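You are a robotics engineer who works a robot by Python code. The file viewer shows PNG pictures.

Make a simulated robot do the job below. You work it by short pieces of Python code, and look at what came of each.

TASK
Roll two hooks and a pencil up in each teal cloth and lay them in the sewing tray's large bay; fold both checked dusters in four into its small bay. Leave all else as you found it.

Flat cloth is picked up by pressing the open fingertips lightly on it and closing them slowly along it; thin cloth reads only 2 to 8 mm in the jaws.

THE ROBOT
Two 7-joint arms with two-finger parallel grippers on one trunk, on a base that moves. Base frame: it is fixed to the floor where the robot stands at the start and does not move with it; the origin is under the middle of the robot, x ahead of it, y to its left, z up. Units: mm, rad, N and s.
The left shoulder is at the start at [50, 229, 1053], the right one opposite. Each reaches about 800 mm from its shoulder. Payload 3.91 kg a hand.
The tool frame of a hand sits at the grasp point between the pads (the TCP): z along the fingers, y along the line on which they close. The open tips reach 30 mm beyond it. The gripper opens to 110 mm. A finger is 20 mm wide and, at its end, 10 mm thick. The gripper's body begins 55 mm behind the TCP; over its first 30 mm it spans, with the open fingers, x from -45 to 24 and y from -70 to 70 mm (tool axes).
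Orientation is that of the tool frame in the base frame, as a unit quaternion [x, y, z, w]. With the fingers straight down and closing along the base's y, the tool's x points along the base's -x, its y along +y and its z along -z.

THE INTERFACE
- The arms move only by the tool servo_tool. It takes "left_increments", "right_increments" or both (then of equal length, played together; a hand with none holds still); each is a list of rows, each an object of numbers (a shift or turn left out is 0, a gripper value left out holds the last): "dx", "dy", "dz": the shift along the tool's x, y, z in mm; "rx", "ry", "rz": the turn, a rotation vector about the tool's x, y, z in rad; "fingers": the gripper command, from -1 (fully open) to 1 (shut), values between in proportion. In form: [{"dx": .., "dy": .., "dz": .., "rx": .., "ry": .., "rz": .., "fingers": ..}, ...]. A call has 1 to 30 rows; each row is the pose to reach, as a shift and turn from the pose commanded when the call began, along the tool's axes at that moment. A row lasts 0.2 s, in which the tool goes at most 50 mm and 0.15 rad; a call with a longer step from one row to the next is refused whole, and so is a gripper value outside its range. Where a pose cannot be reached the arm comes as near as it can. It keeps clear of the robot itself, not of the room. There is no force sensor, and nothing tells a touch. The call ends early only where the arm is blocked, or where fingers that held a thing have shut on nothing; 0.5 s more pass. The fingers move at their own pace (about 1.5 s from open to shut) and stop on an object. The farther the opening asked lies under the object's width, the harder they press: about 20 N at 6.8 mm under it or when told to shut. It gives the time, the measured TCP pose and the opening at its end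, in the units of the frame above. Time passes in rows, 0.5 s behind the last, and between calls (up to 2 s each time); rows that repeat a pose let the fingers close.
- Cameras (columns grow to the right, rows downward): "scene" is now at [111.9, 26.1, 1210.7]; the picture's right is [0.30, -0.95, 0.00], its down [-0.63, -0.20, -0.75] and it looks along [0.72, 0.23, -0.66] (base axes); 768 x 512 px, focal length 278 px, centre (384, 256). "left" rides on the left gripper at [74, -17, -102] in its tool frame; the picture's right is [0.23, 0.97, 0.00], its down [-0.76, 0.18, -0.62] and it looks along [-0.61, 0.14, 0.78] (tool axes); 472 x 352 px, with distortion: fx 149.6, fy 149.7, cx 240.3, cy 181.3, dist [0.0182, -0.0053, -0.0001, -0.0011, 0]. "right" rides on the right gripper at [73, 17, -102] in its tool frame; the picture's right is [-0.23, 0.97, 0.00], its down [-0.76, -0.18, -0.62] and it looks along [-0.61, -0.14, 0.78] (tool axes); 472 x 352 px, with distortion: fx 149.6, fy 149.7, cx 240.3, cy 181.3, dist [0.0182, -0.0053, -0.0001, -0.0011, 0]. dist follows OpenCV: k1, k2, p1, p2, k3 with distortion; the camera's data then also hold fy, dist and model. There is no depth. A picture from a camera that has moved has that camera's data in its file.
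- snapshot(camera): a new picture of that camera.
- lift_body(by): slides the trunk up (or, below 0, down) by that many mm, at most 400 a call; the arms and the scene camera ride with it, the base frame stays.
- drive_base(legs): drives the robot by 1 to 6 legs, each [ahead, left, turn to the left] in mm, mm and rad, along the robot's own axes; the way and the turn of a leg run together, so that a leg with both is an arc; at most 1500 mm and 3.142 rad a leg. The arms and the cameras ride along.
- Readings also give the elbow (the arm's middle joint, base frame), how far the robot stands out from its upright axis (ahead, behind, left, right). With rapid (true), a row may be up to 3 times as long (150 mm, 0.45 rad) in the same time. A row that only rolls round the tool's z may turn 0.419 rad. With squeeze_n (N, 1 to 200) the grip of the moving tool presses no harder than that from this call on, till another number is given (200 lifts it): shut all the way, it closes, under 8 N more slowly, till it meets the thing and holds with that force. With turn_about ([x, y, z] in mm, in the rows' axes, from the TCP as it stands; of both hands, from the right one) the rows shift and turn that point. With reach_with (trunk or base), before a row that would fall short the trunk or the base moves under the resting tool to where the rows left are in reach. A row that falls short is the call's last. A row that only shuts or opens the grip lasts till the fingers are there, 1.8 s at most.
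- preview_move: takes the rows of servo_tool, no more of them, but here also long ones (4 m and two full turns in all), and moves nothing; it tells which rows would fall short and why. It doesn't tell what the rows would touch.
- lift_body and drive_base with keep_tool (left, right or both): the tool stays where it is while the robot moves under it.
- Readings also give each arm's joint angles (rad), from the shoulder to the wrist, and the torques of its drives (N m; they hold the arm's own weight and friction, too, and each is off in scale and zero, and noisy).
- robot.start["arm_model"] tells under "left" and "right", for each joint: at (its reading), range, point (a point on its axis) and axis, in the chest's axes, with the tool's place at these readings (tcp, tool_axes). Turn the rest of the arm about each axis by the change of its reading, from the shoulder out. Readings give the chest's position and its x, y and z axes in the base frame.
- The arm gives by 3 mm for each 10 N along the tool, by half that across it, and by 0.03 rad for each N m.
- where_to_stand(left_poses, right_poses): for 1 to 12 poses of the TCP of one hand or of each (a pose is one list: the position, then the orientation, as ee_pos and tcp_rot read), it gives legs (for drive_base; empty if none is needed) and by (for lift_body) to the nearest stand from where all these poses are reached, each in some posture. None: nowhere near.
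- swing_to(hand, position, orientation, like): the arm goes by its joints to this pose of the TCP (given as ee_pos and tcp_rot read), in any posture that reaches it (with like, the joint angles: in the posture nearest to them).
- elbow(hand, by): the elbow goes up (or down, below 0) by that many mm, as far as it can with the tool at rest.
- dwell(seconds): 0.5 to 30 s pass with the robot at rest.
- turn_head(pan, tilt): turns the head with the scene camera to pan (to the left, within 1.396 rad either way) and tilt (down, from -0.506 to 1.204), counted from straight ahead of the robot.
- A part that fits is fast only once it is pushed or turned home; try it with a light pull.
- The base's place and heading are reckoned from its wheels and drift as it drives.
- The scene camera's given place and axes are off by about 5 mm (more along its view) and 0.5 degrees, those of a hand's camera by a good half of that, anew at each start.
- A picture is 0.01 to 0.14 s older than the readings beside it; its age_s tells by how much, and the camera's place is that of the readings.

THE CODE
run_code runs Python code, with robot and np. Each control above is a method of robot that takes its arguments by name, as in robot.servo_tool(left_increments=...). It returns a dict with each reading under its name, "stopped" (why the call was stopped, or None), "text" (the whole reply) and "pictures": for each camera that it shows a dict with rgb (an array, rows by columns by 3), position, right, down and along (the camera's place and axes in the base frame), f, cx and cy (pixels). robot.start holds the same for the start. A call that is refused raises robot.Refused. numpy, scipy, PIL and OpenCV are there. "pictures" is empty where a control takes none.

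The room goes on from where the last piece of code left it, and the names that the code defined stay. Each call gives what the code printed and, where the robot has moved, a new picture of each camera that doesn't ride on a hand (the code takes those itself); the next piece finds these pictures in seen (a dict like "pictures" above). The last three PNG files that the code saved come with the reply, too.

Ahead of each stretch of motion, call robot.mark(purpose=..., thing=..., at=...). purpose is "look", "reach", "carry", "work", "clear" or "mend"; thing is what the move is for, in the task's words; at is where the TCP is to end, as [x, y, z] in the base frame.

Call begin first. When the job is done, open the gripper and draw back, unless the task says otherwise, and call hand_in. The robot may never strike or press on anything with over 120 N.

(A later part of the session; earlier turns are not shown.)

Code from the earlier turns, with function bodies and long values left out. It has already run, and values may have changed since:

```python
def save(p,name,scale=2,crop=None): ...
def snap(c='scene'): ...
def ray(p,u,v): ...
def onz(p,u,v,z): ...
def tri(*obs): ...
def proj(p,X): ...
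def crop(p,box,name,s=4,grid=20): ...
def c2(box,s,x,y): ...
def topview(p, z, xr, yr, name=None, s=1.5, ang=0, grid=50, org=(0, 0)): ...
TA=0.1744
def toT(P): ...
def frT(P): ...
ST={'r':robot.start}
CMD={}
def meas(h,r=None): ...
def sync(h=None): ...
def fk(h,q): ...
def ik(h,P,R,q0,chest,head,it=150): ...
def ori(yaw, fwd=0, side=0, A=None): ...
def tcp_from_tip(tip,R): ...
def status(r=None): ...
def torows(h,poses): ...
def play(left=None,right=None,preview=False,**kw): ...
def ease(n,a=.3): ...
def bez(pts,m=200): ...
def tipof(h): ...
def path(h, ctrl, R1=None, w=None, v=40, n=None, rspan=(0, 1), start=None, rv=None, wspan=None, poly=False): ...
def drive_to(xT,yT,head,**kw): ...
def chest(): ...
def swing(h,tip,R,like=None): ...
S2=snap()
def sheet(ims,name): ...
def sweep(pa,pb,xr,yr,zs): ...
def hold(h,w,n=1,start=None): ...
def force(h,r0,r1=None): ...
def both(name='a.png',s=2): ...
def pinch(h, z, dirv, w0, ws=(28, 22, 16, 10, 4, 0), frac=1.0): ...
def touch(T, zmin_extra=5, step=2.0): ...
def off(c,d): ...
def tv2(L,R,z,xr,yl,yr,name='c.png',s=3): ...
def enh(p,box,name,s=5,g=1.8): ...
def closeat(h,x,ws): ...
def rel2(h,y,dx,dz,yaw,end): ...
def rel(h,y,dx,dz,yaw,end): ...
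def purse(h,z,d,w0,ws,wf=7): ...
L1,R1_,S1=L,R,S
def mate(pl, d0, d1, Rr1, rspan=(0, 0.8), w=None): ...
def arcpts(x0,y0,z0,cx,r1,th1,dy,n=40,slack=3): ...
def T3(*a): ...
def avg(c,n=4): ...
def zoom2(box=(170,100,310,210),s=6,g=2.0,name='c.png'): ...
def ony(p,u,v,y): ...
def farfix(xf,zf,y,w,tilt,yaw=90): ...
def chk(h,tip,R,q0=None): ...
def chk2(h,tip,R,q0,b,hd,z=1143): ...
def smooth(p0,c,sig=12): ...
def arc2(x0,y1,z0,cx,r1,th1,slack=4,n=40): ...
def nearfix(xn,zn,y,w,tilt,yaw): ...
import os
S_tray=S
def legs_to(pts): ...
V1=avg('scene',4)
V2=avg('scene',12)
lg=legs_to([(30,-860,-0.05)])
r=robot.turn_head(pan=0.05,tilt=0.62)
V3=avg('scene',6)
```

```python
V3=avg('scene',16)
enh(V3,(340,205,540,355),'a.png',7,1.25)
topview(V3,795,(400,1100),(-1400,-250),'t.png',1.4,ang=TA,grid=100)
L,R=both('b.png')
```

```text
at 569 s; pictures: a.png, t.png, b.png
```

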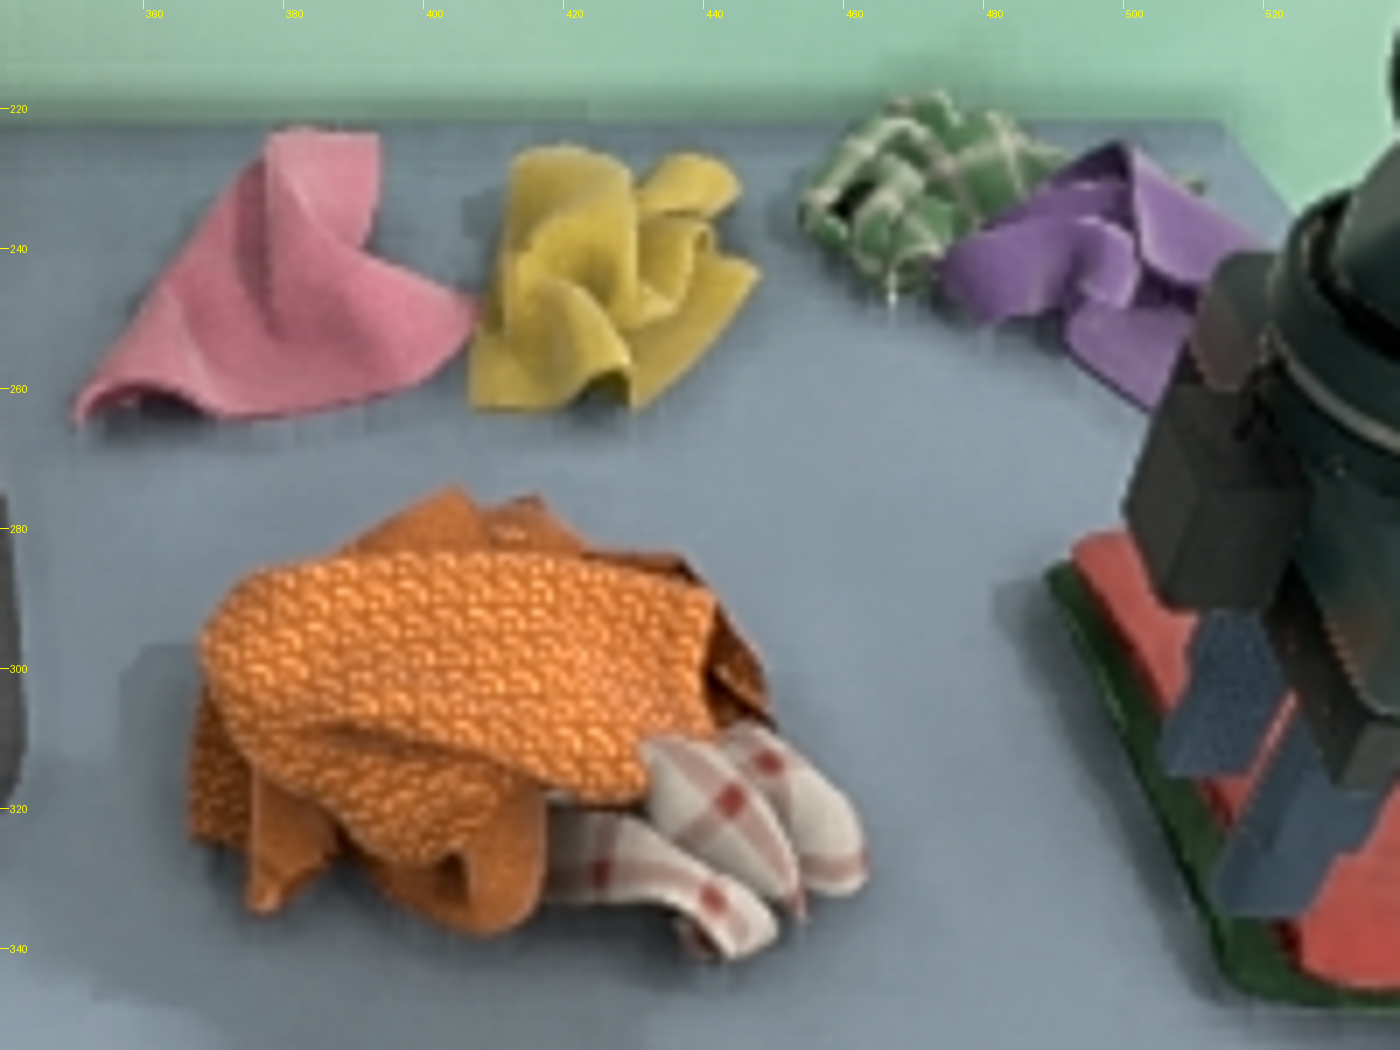

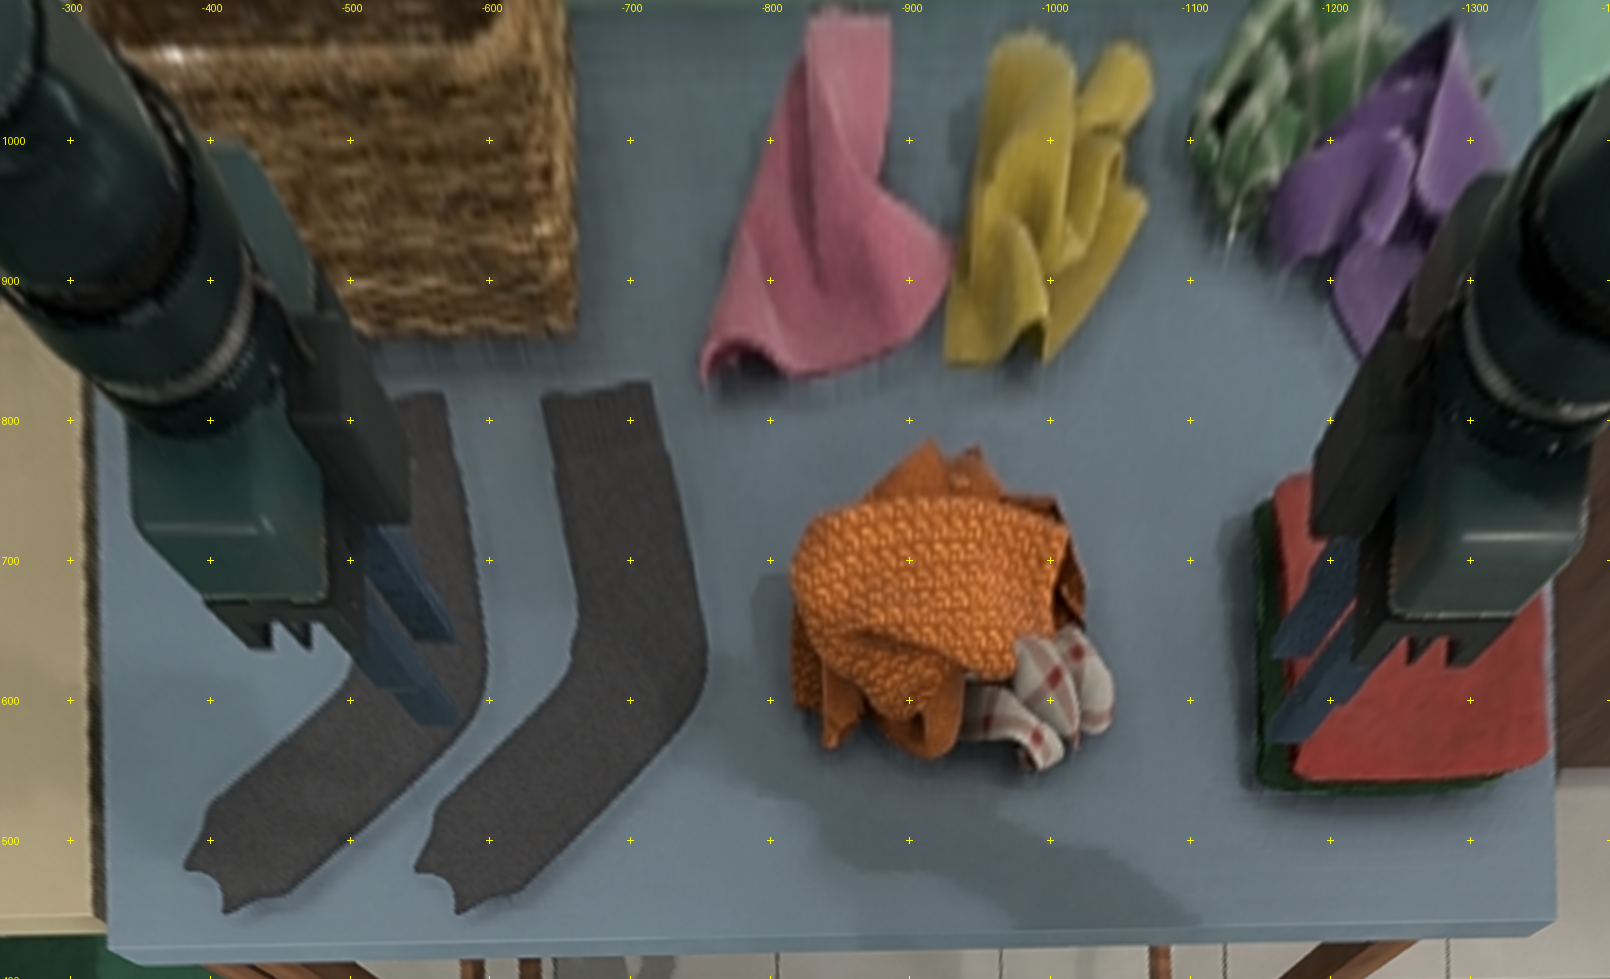

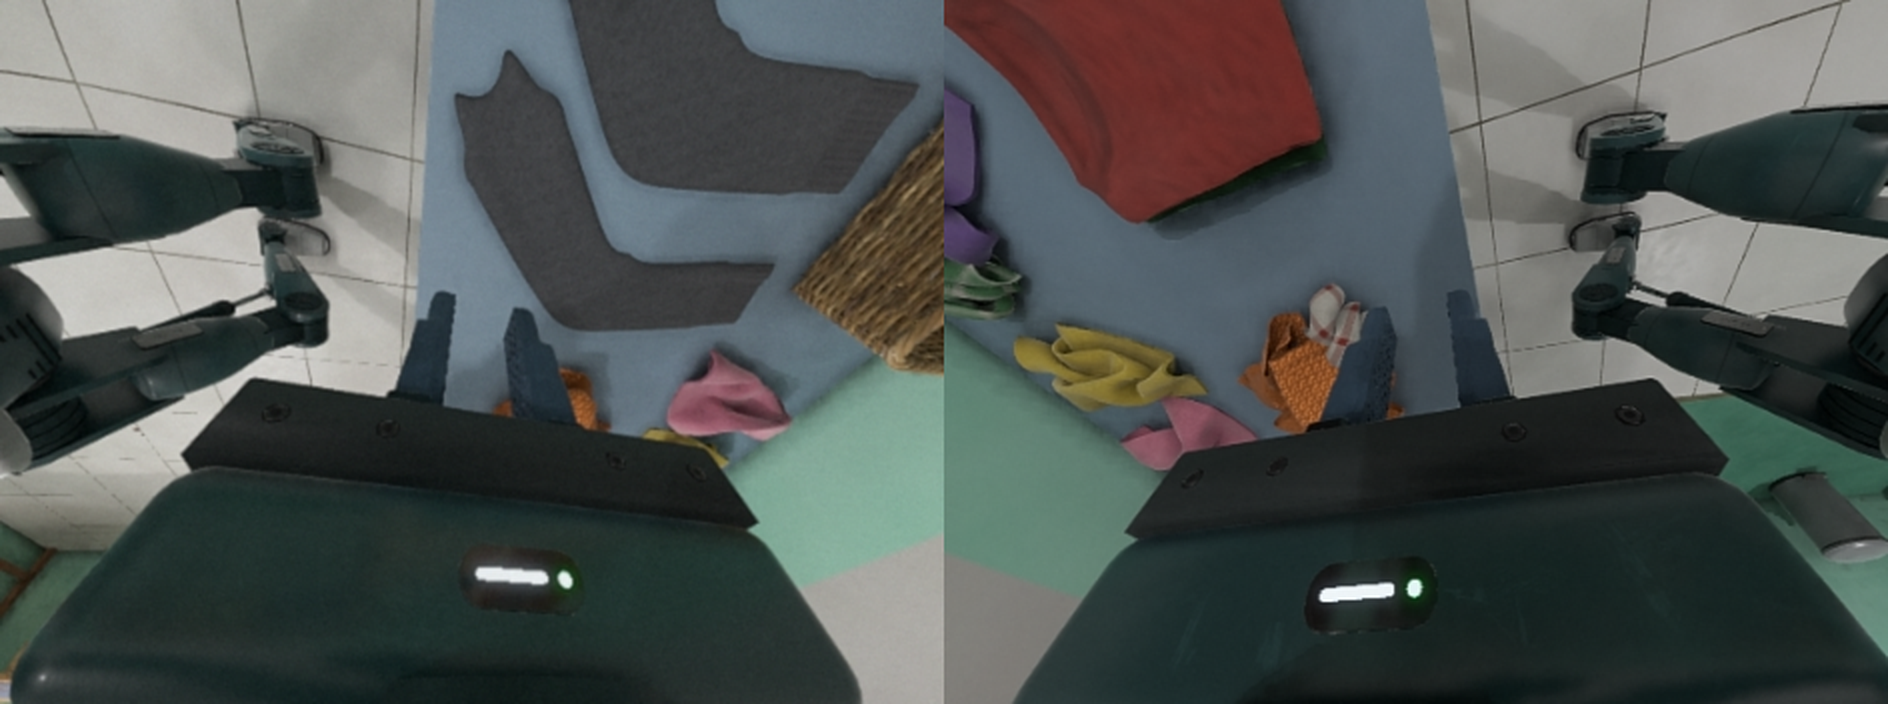

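```python
print(sorted(os.listdir('pics'))[:20],len(os.listdir('pics')))
save(S2,'a.png',1.6);save(S1,'c.png',1.6)
enh(S_tray,(600,130,768,280),'t.png',6,1.6)
```

```text
['000_left.json', '000_left.png', '000_right.json', '000_right.png', '000_scene.json', '000_scene.png', '001_scene.json', '001_scene.png', '002_scene.json', '002_scene.png', '003_left.json', '003_left.png', '004_right.json', '004_right.png', '006_scene.json', '006_scene.png', '007_scene.json', '007_scene.png', '009_scene.json', '009_scene.png'] 1836
at 569 s; pictures: a.png, c.png, t.png
```

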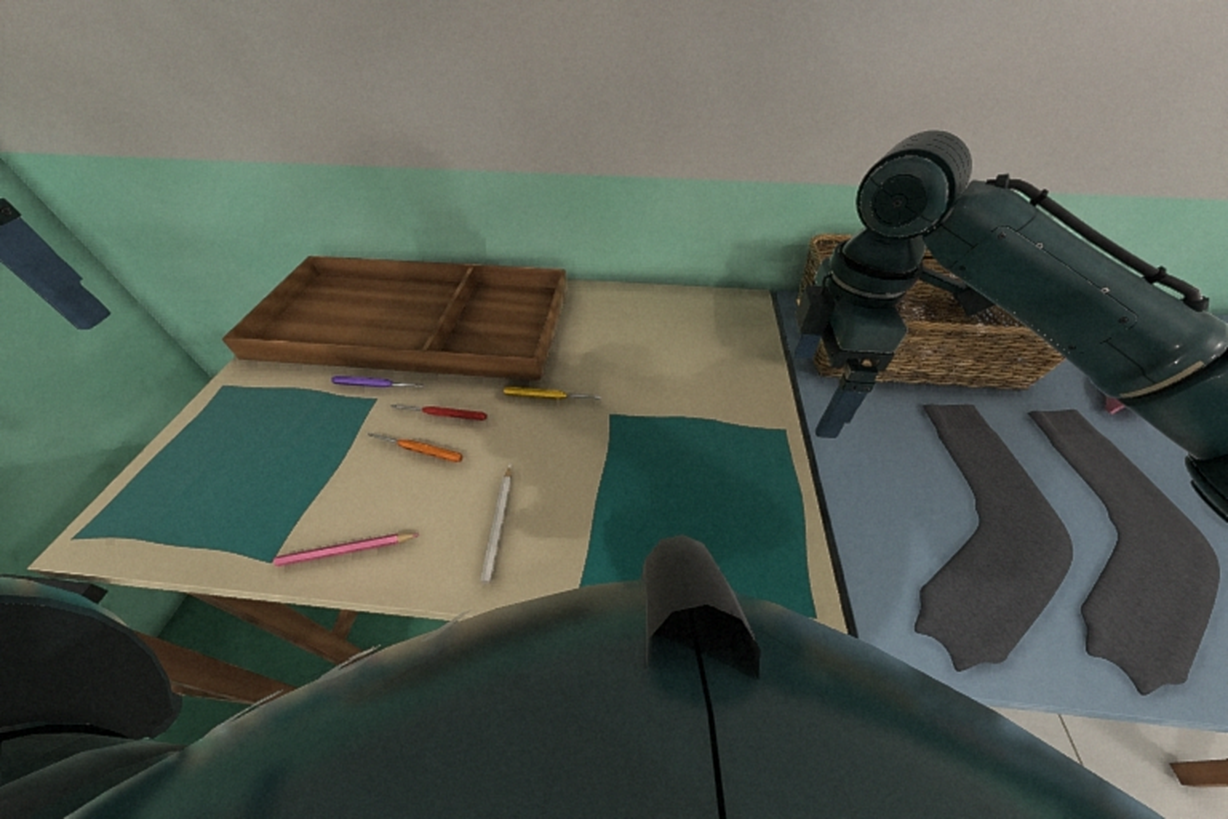

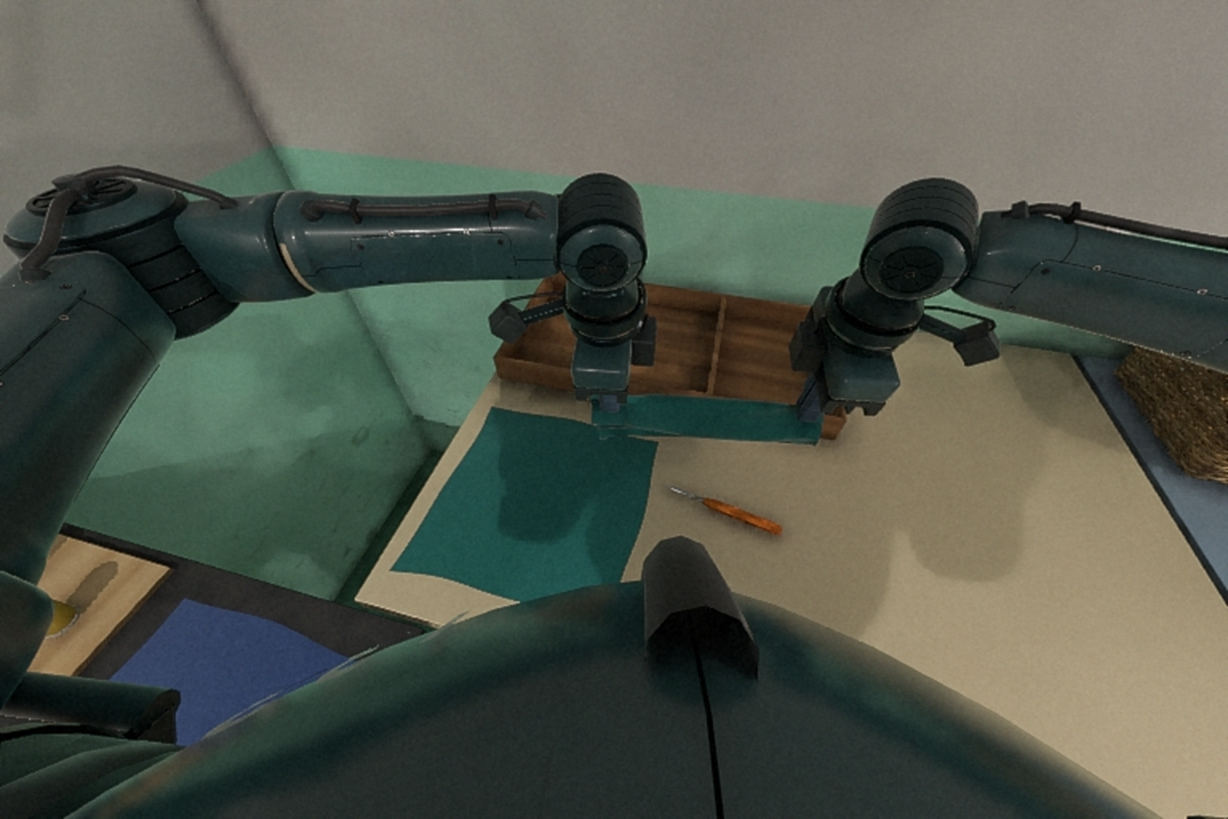

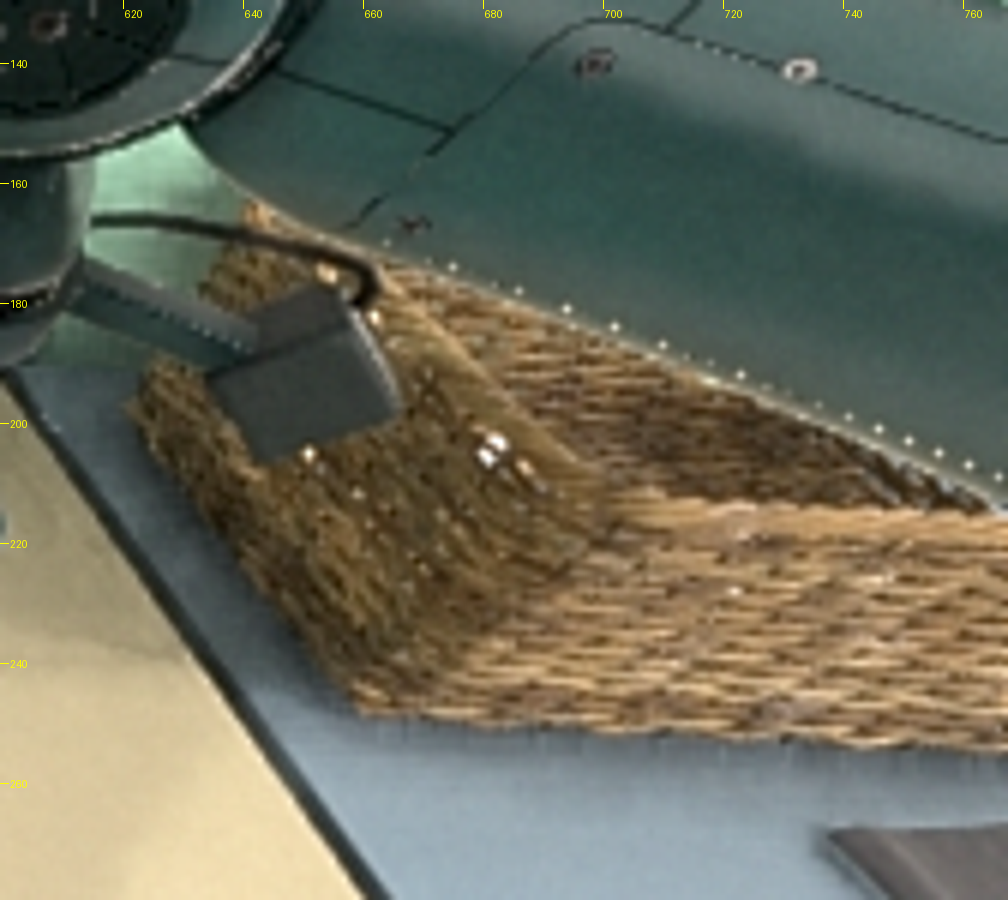

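```python
robot.mark(purpose='look',thing='checked dusters',at=frT([400,-2550,950]).round().tolist())
lg=legs_to([(-80,-1150,-1.6),(20,-2280,-1.12)]);print(lg)
r=robot.drive_base(legs=lg);ST['r']=r;sync();status()
V4=avg('scene',10);save(V4,'s.png',2)
```

```text
[[144.52593745789645, -308.8192058463153, -1.5676], [1136.7926901921915, -139.9933026886686, 0.48]]
left tipT [  434.4 -2596.6   949.5] w 27.5 err [0. 0. 0.] 0.0 q [ 1.62  0.97 -1.54  2.    1.55 -1.57 -0.53] tq [14.82, -0.34, 5.77, -0.14, -0.08, 0.11, 0.09]
right tipT [   67.7 -2800.6   949.8] w 28.5 err [0. 0. 0.] 0.0 q [ 1.48  0.84 -1.37  1.95  1.48 -1.68 -0.49] tq [12.13, 0.11, 6.47, 0.19, -0.13, 0.39, 0.04]
t 579.1 stopped None base [435.3, -2279.5, -0.918] chest [436.8, -2278.2, 1143.9] out [490.0, 300.0, 540.0, 510.0]
at 579 s; pictures: scene, s.png
```

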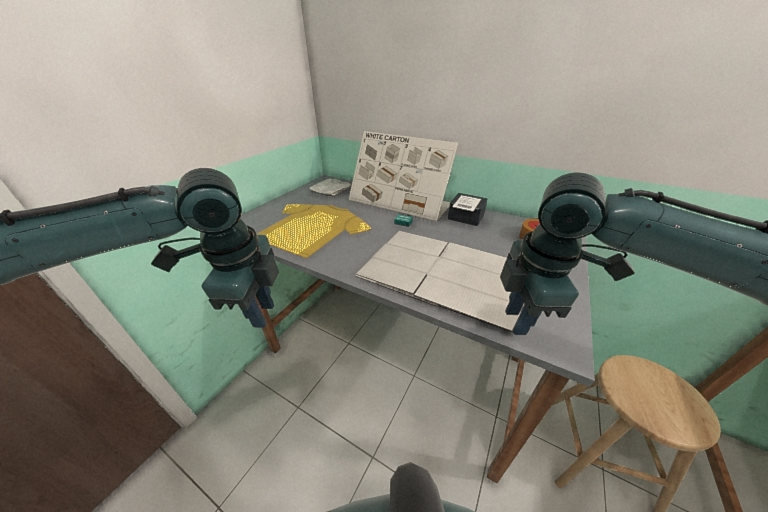

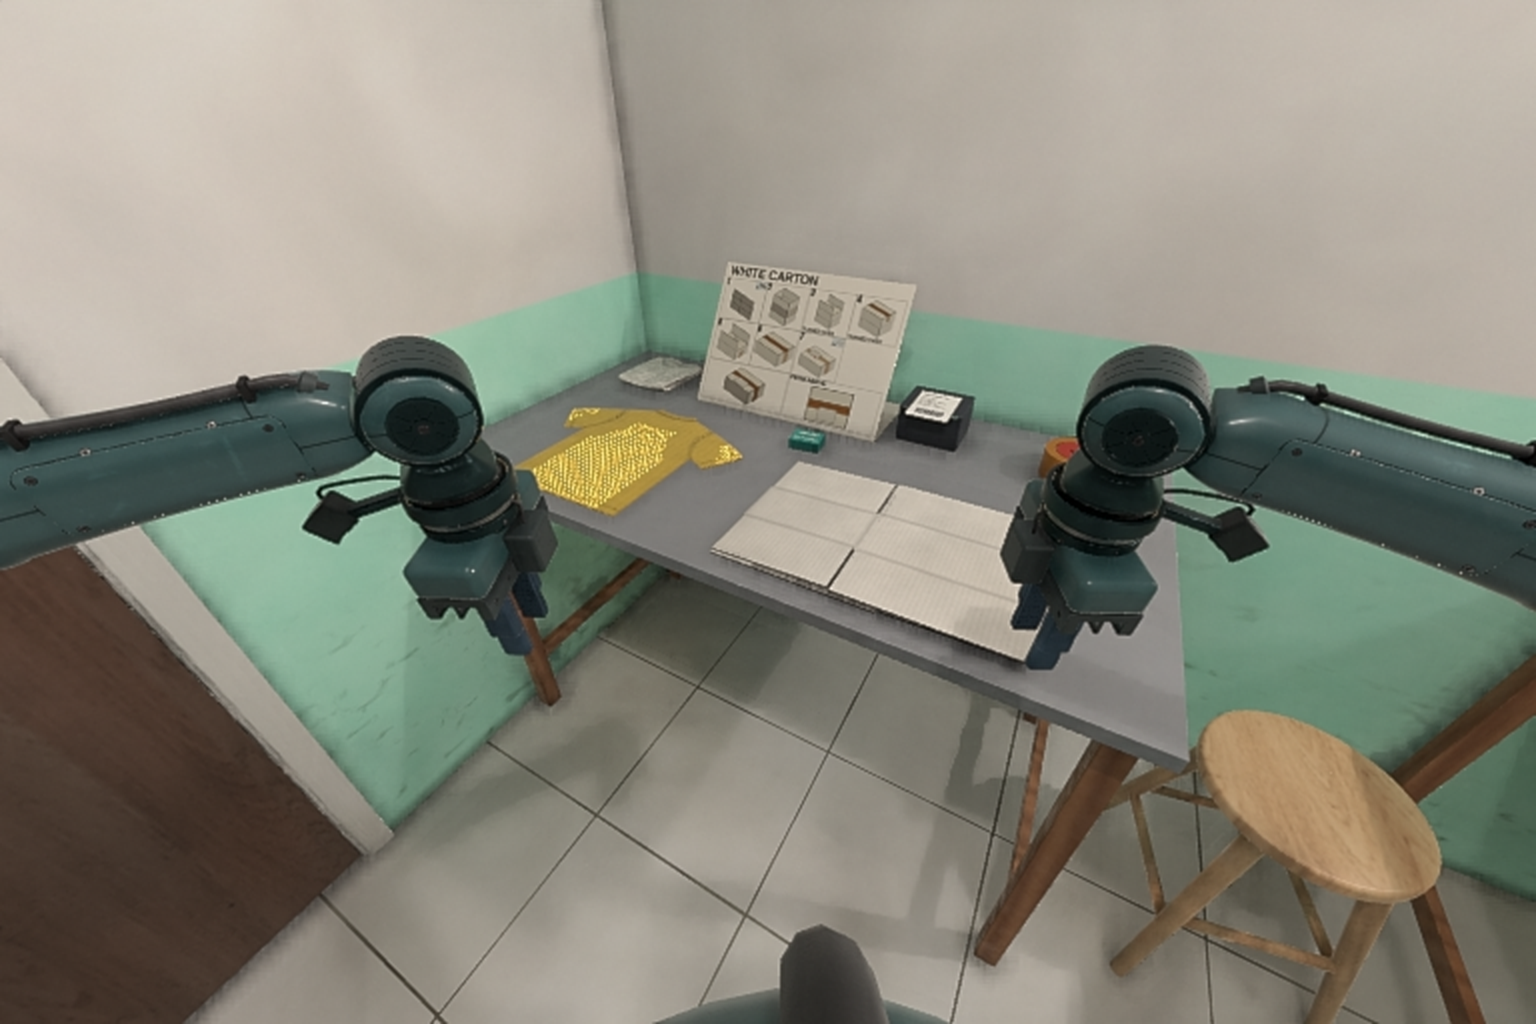

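```python
robot.mark(purpose='look',thing='checked dusters',at=frT([-700,-2750,950]).round().tolist())
lg=legs_to([(-650,-2330,-2.05)]);print(lg)
r=robot.drive_base(legs=lg);ST['r']=r;sync();status()
V5=avg('scene',10);save(V5,'s.png',2)
```

```text
[[10.207398043674434, -709.9780944654073, -0.9575999999999998]]
left tipT [ -659.3 -2821.2   949.4] w 27.5 err [0. 0. 0.] 0.0 q [ 1.62  0.97 -1.54  2.    1.55 -1.57 -0.53] tq [15.0, -0.46, 5.89, -0.38, -0.05, 0.14, 0.04]
right tipT [-1037.4 -2639.4   949.8] w 28.5 err [0. 0. 0.] 0.0 q [ 1.48  0.84 -1.37  1.95  1.48 -1.68 -0.49] tq [12.45, -0.6, 6.3, 0.45, -0.14, 0.32, 0.04]
t 585.8 stopped None base [-252.1, -2416.7, -1.872] chest [-248.1, -2414.7, 1143.9] out [490.0, 300.0, 540.0, 510.0]
at 586 s; pictures: scene, s.png
```

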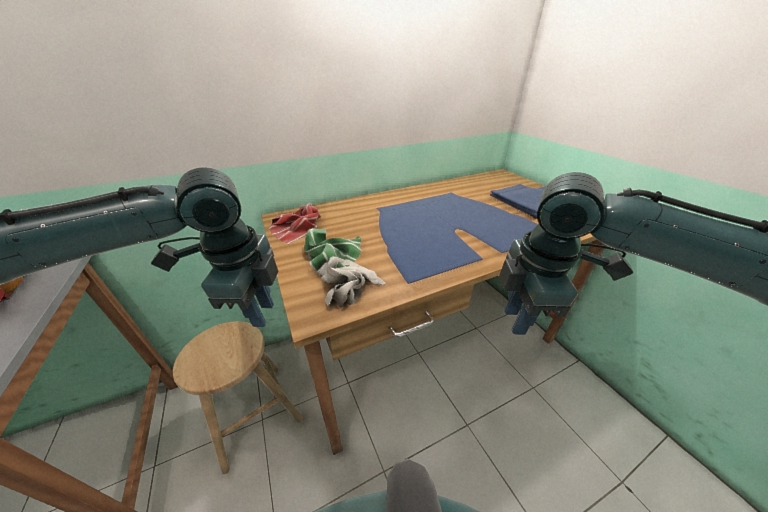

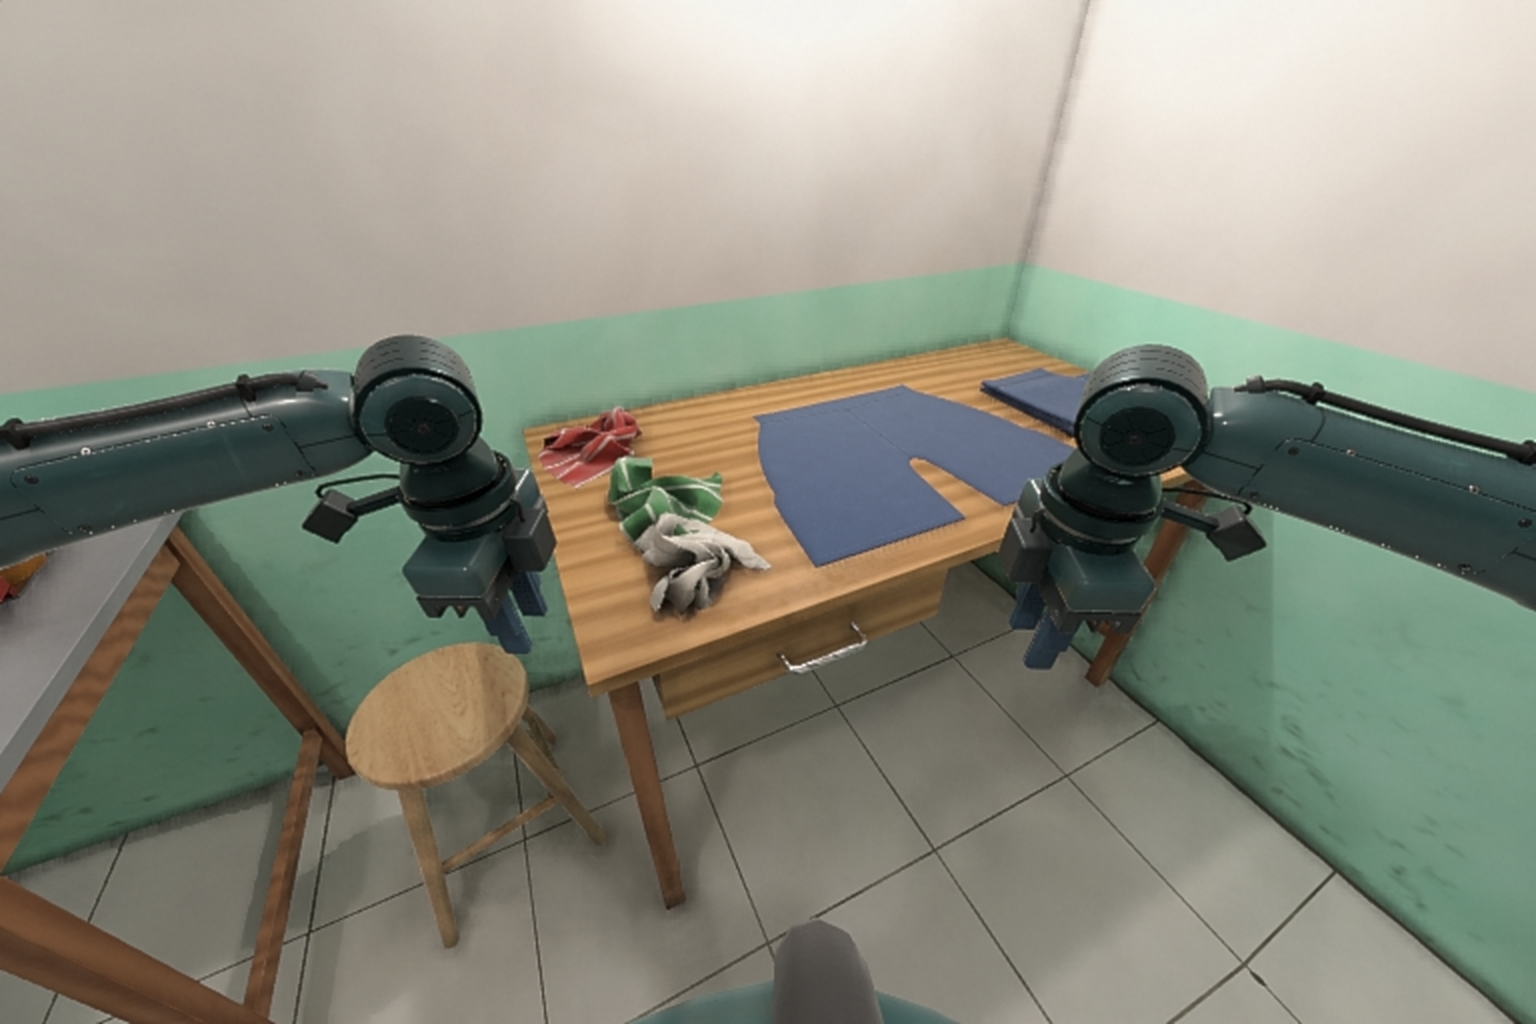

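```python
V5=avg('scene',16)
enh(V5,(260,195,400,315),'a.png',9,1.1)
L,R=both('b.png')
```

```text
at 586 s; pictures: a.png, b.png
```

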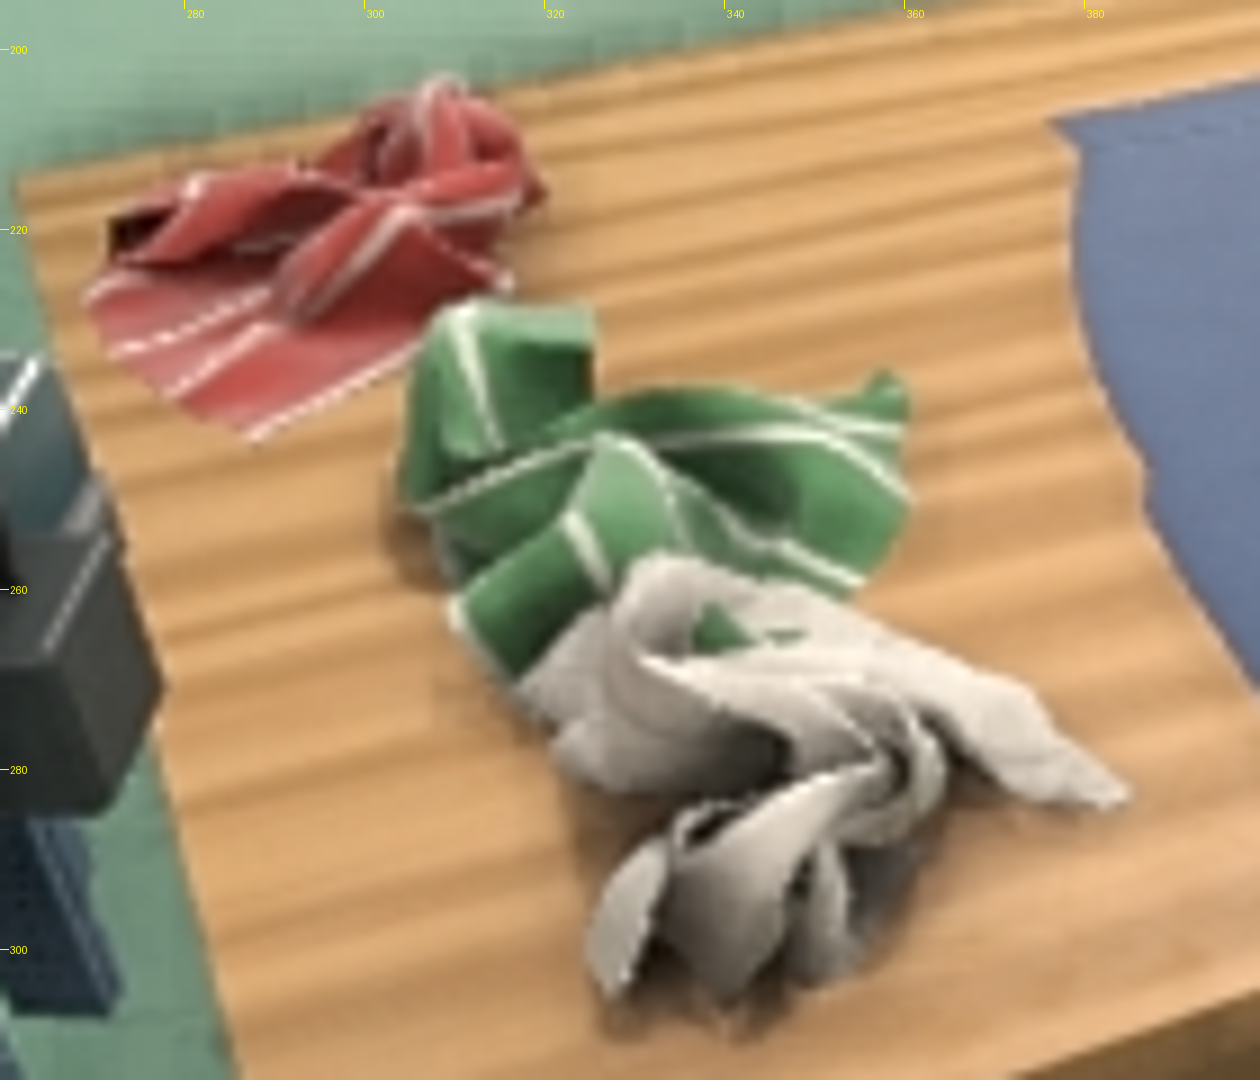

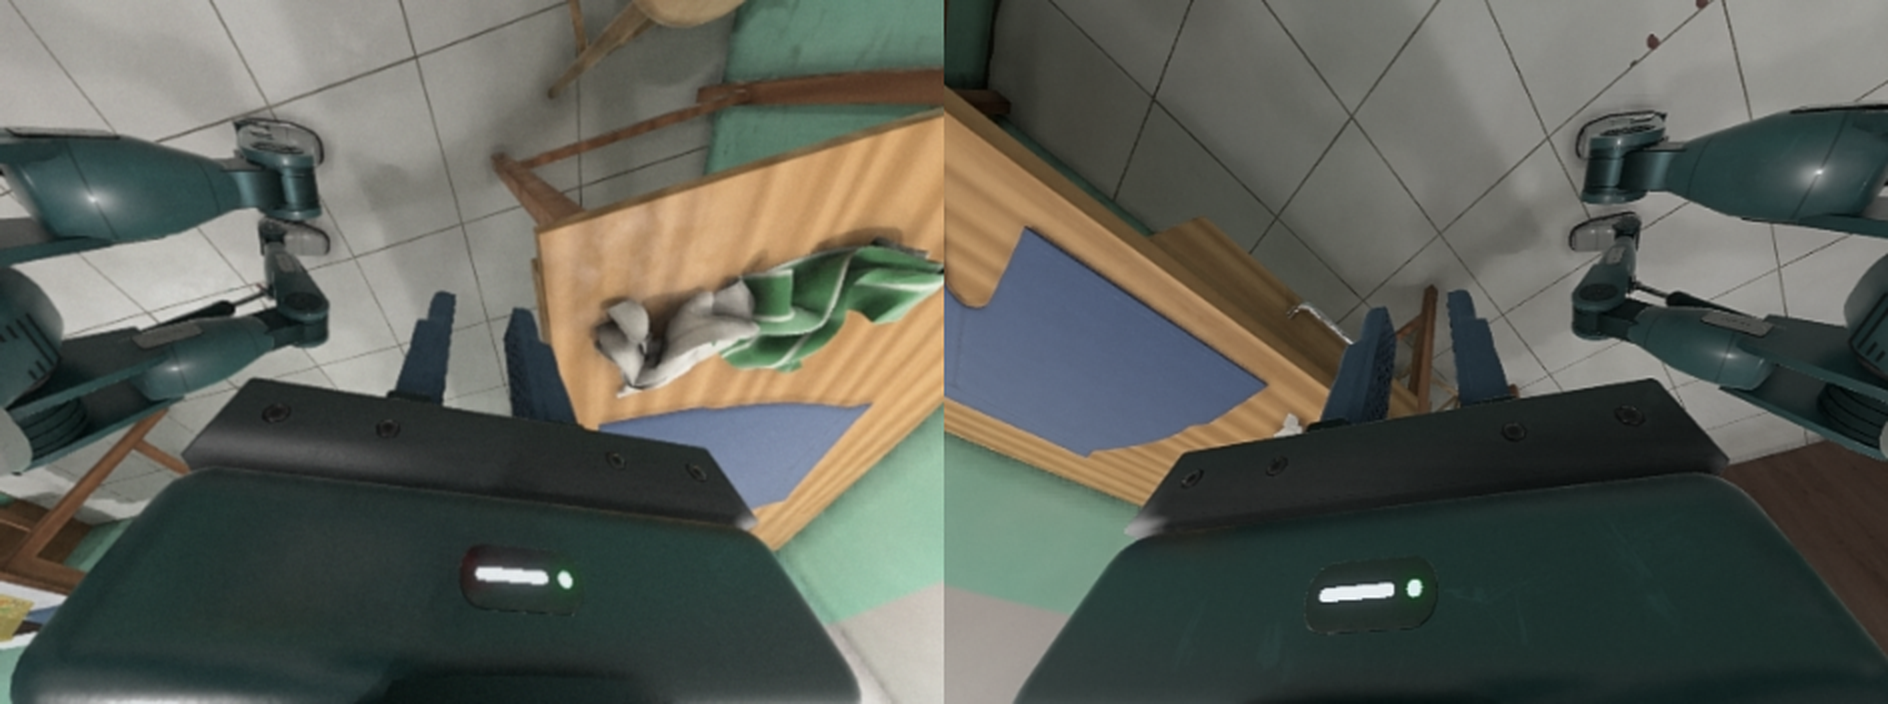

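```python
robot.mark(purpose='look',thing='checked dusters',at=frT([-1130,-800,950]).round().tolist())
lg=legs_to([(-560,-2100,1.55),(-700,-760,2.95)]);print(lg)
```

```text
[[-63.799559565605435, -352.296716586233, -2.686785307179586], [1228.4569166380325, -796.2769339948991, 1.4000000000000004]]
at 586 s; pictures: none, as the robot has not moved
```

```python
r=robot.drive_base(legs=lg);ST['r']=r;sync();status()
V6=avg('scene',12);save(V6,'s.png',2)
L,R=both('b.png')
```

```text
left tipT [-1126.   -832.7   949.5] w 27.5 err [0. 0. 0.] 0.0 q [ 1.62  0.97 -1.54  2.    1.55 -1.57 -0.53] tq [14.78, -0.7, 6.23, -0.07, -0.15, 0.12, 0.05]
right tipT [-1053.7  -419.2   950.2] w 28.5 err [0. 0. 0.] 0.0 q [ 1.48  0.84 -1.37  1.95  1.48 -1.68 -0.49] tq [12.35, 0.04, 6.39, 0.28, -0.13, 0.37, 0.05]
t 599.6 stopped None base [-527.3, -796.9, 3.111] chest [-528.4, -800.1, 1144.0] out [490.0, 300.0, 540.0, 510.0]
at 600 s; pictures: scene, s.png, b.png
```

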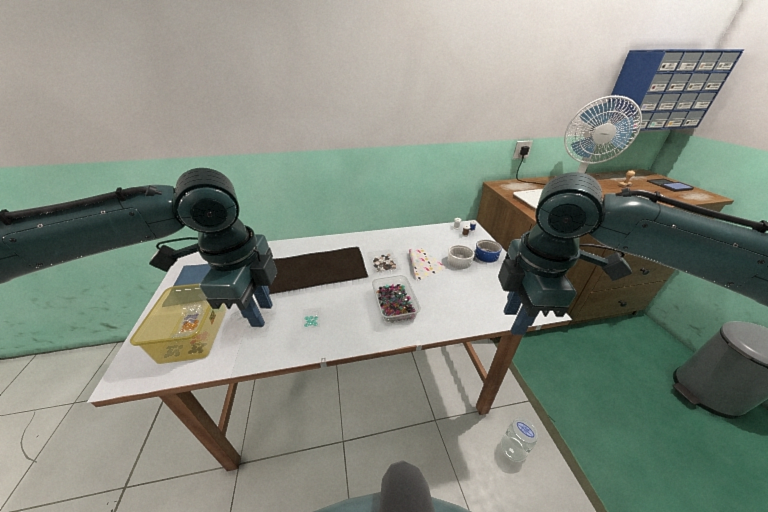

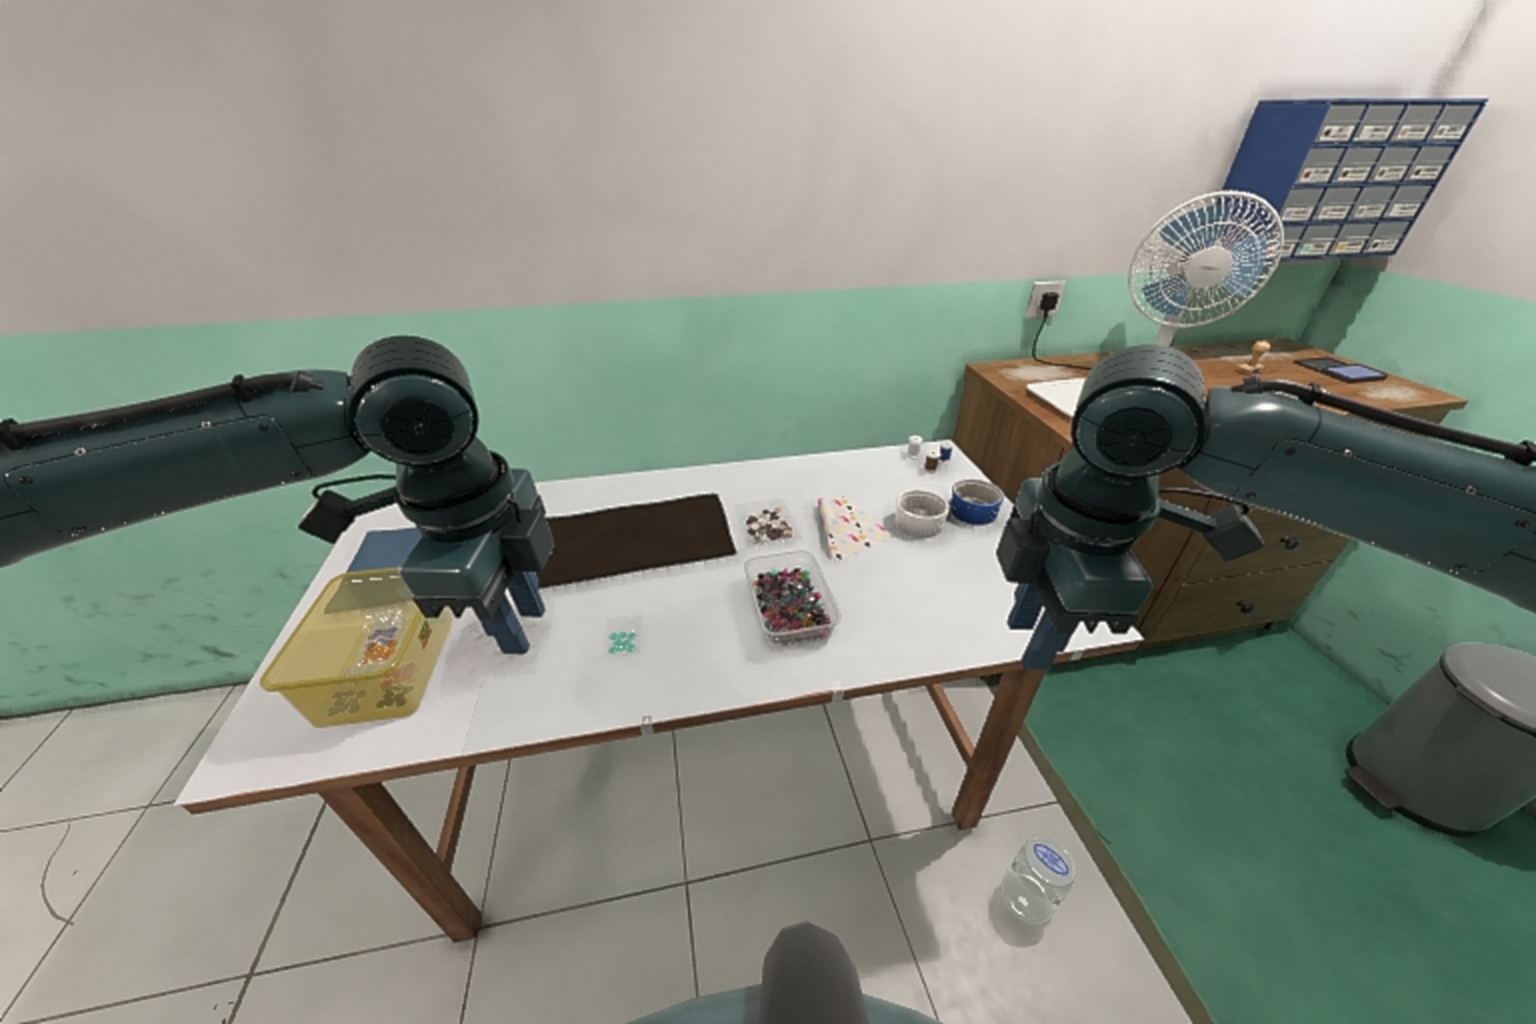

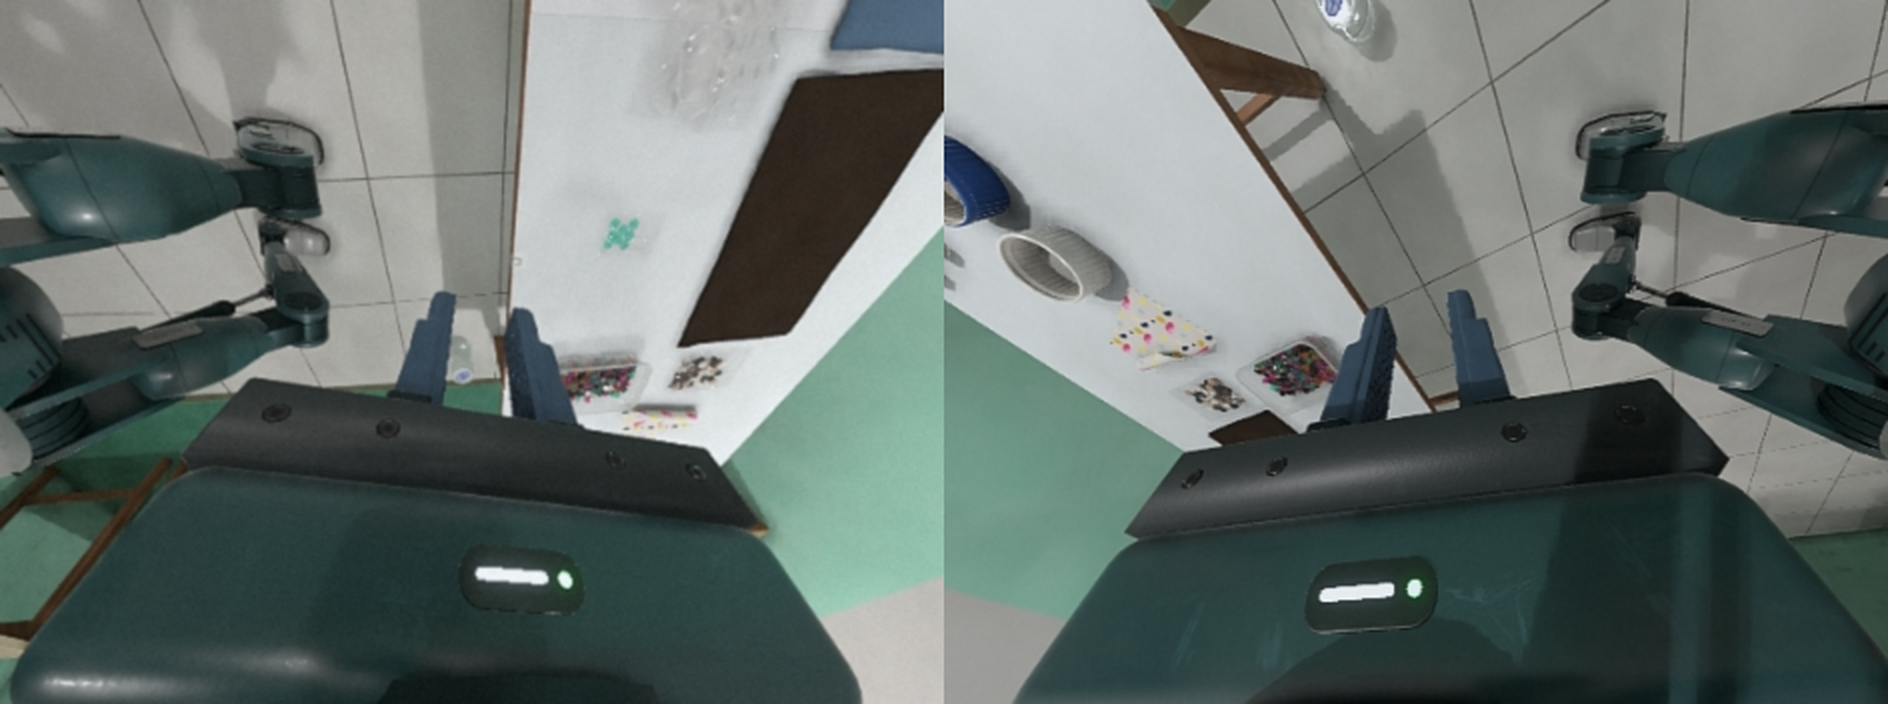

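```python
robot.mark(purpose='look',thing='checked dusters',at=frT([-250,-150,950]).round().tolist())
lg=legs_to([(-430,-560,0.85)]);print(lg)
r=robot.drive_base(legs=lg);ST['r']=r;sync();status()
V7=avg('scene',12);save(V7,'s.png',2)
```

```text
[[65.5802097667065, -311.63392555453044, -2.0866000000000002]]
left tipT [-300.   -91.3  949.2] w 27.5 err [0. 0. 0.] 0.0 q [ 1.62  0.97 -1.54  2.    1.55 -1.57 -0.53] tq [14.73, -0.1, 6.09, 0.13, -0.01, 0.16, 0.04]
right tipT [  14.6 -369.1  949.9] w 28.5 err [0. 0. 0.] 0.0 q [ 1.48  0.84 -1.37  1.95  1.48 -1.68 -0.49] tq [12.63, -0.71, 6.37, 0.06, -0.1, 0.3, 0.08]
t 605.1 stopped None base [-326.0, -625.6, 0.989] chest [-324.6, -626.3, 1144.2] out [490.0, 300.0, 540.0, 510.0]
at 605 s; pictures: scene, s.png
```

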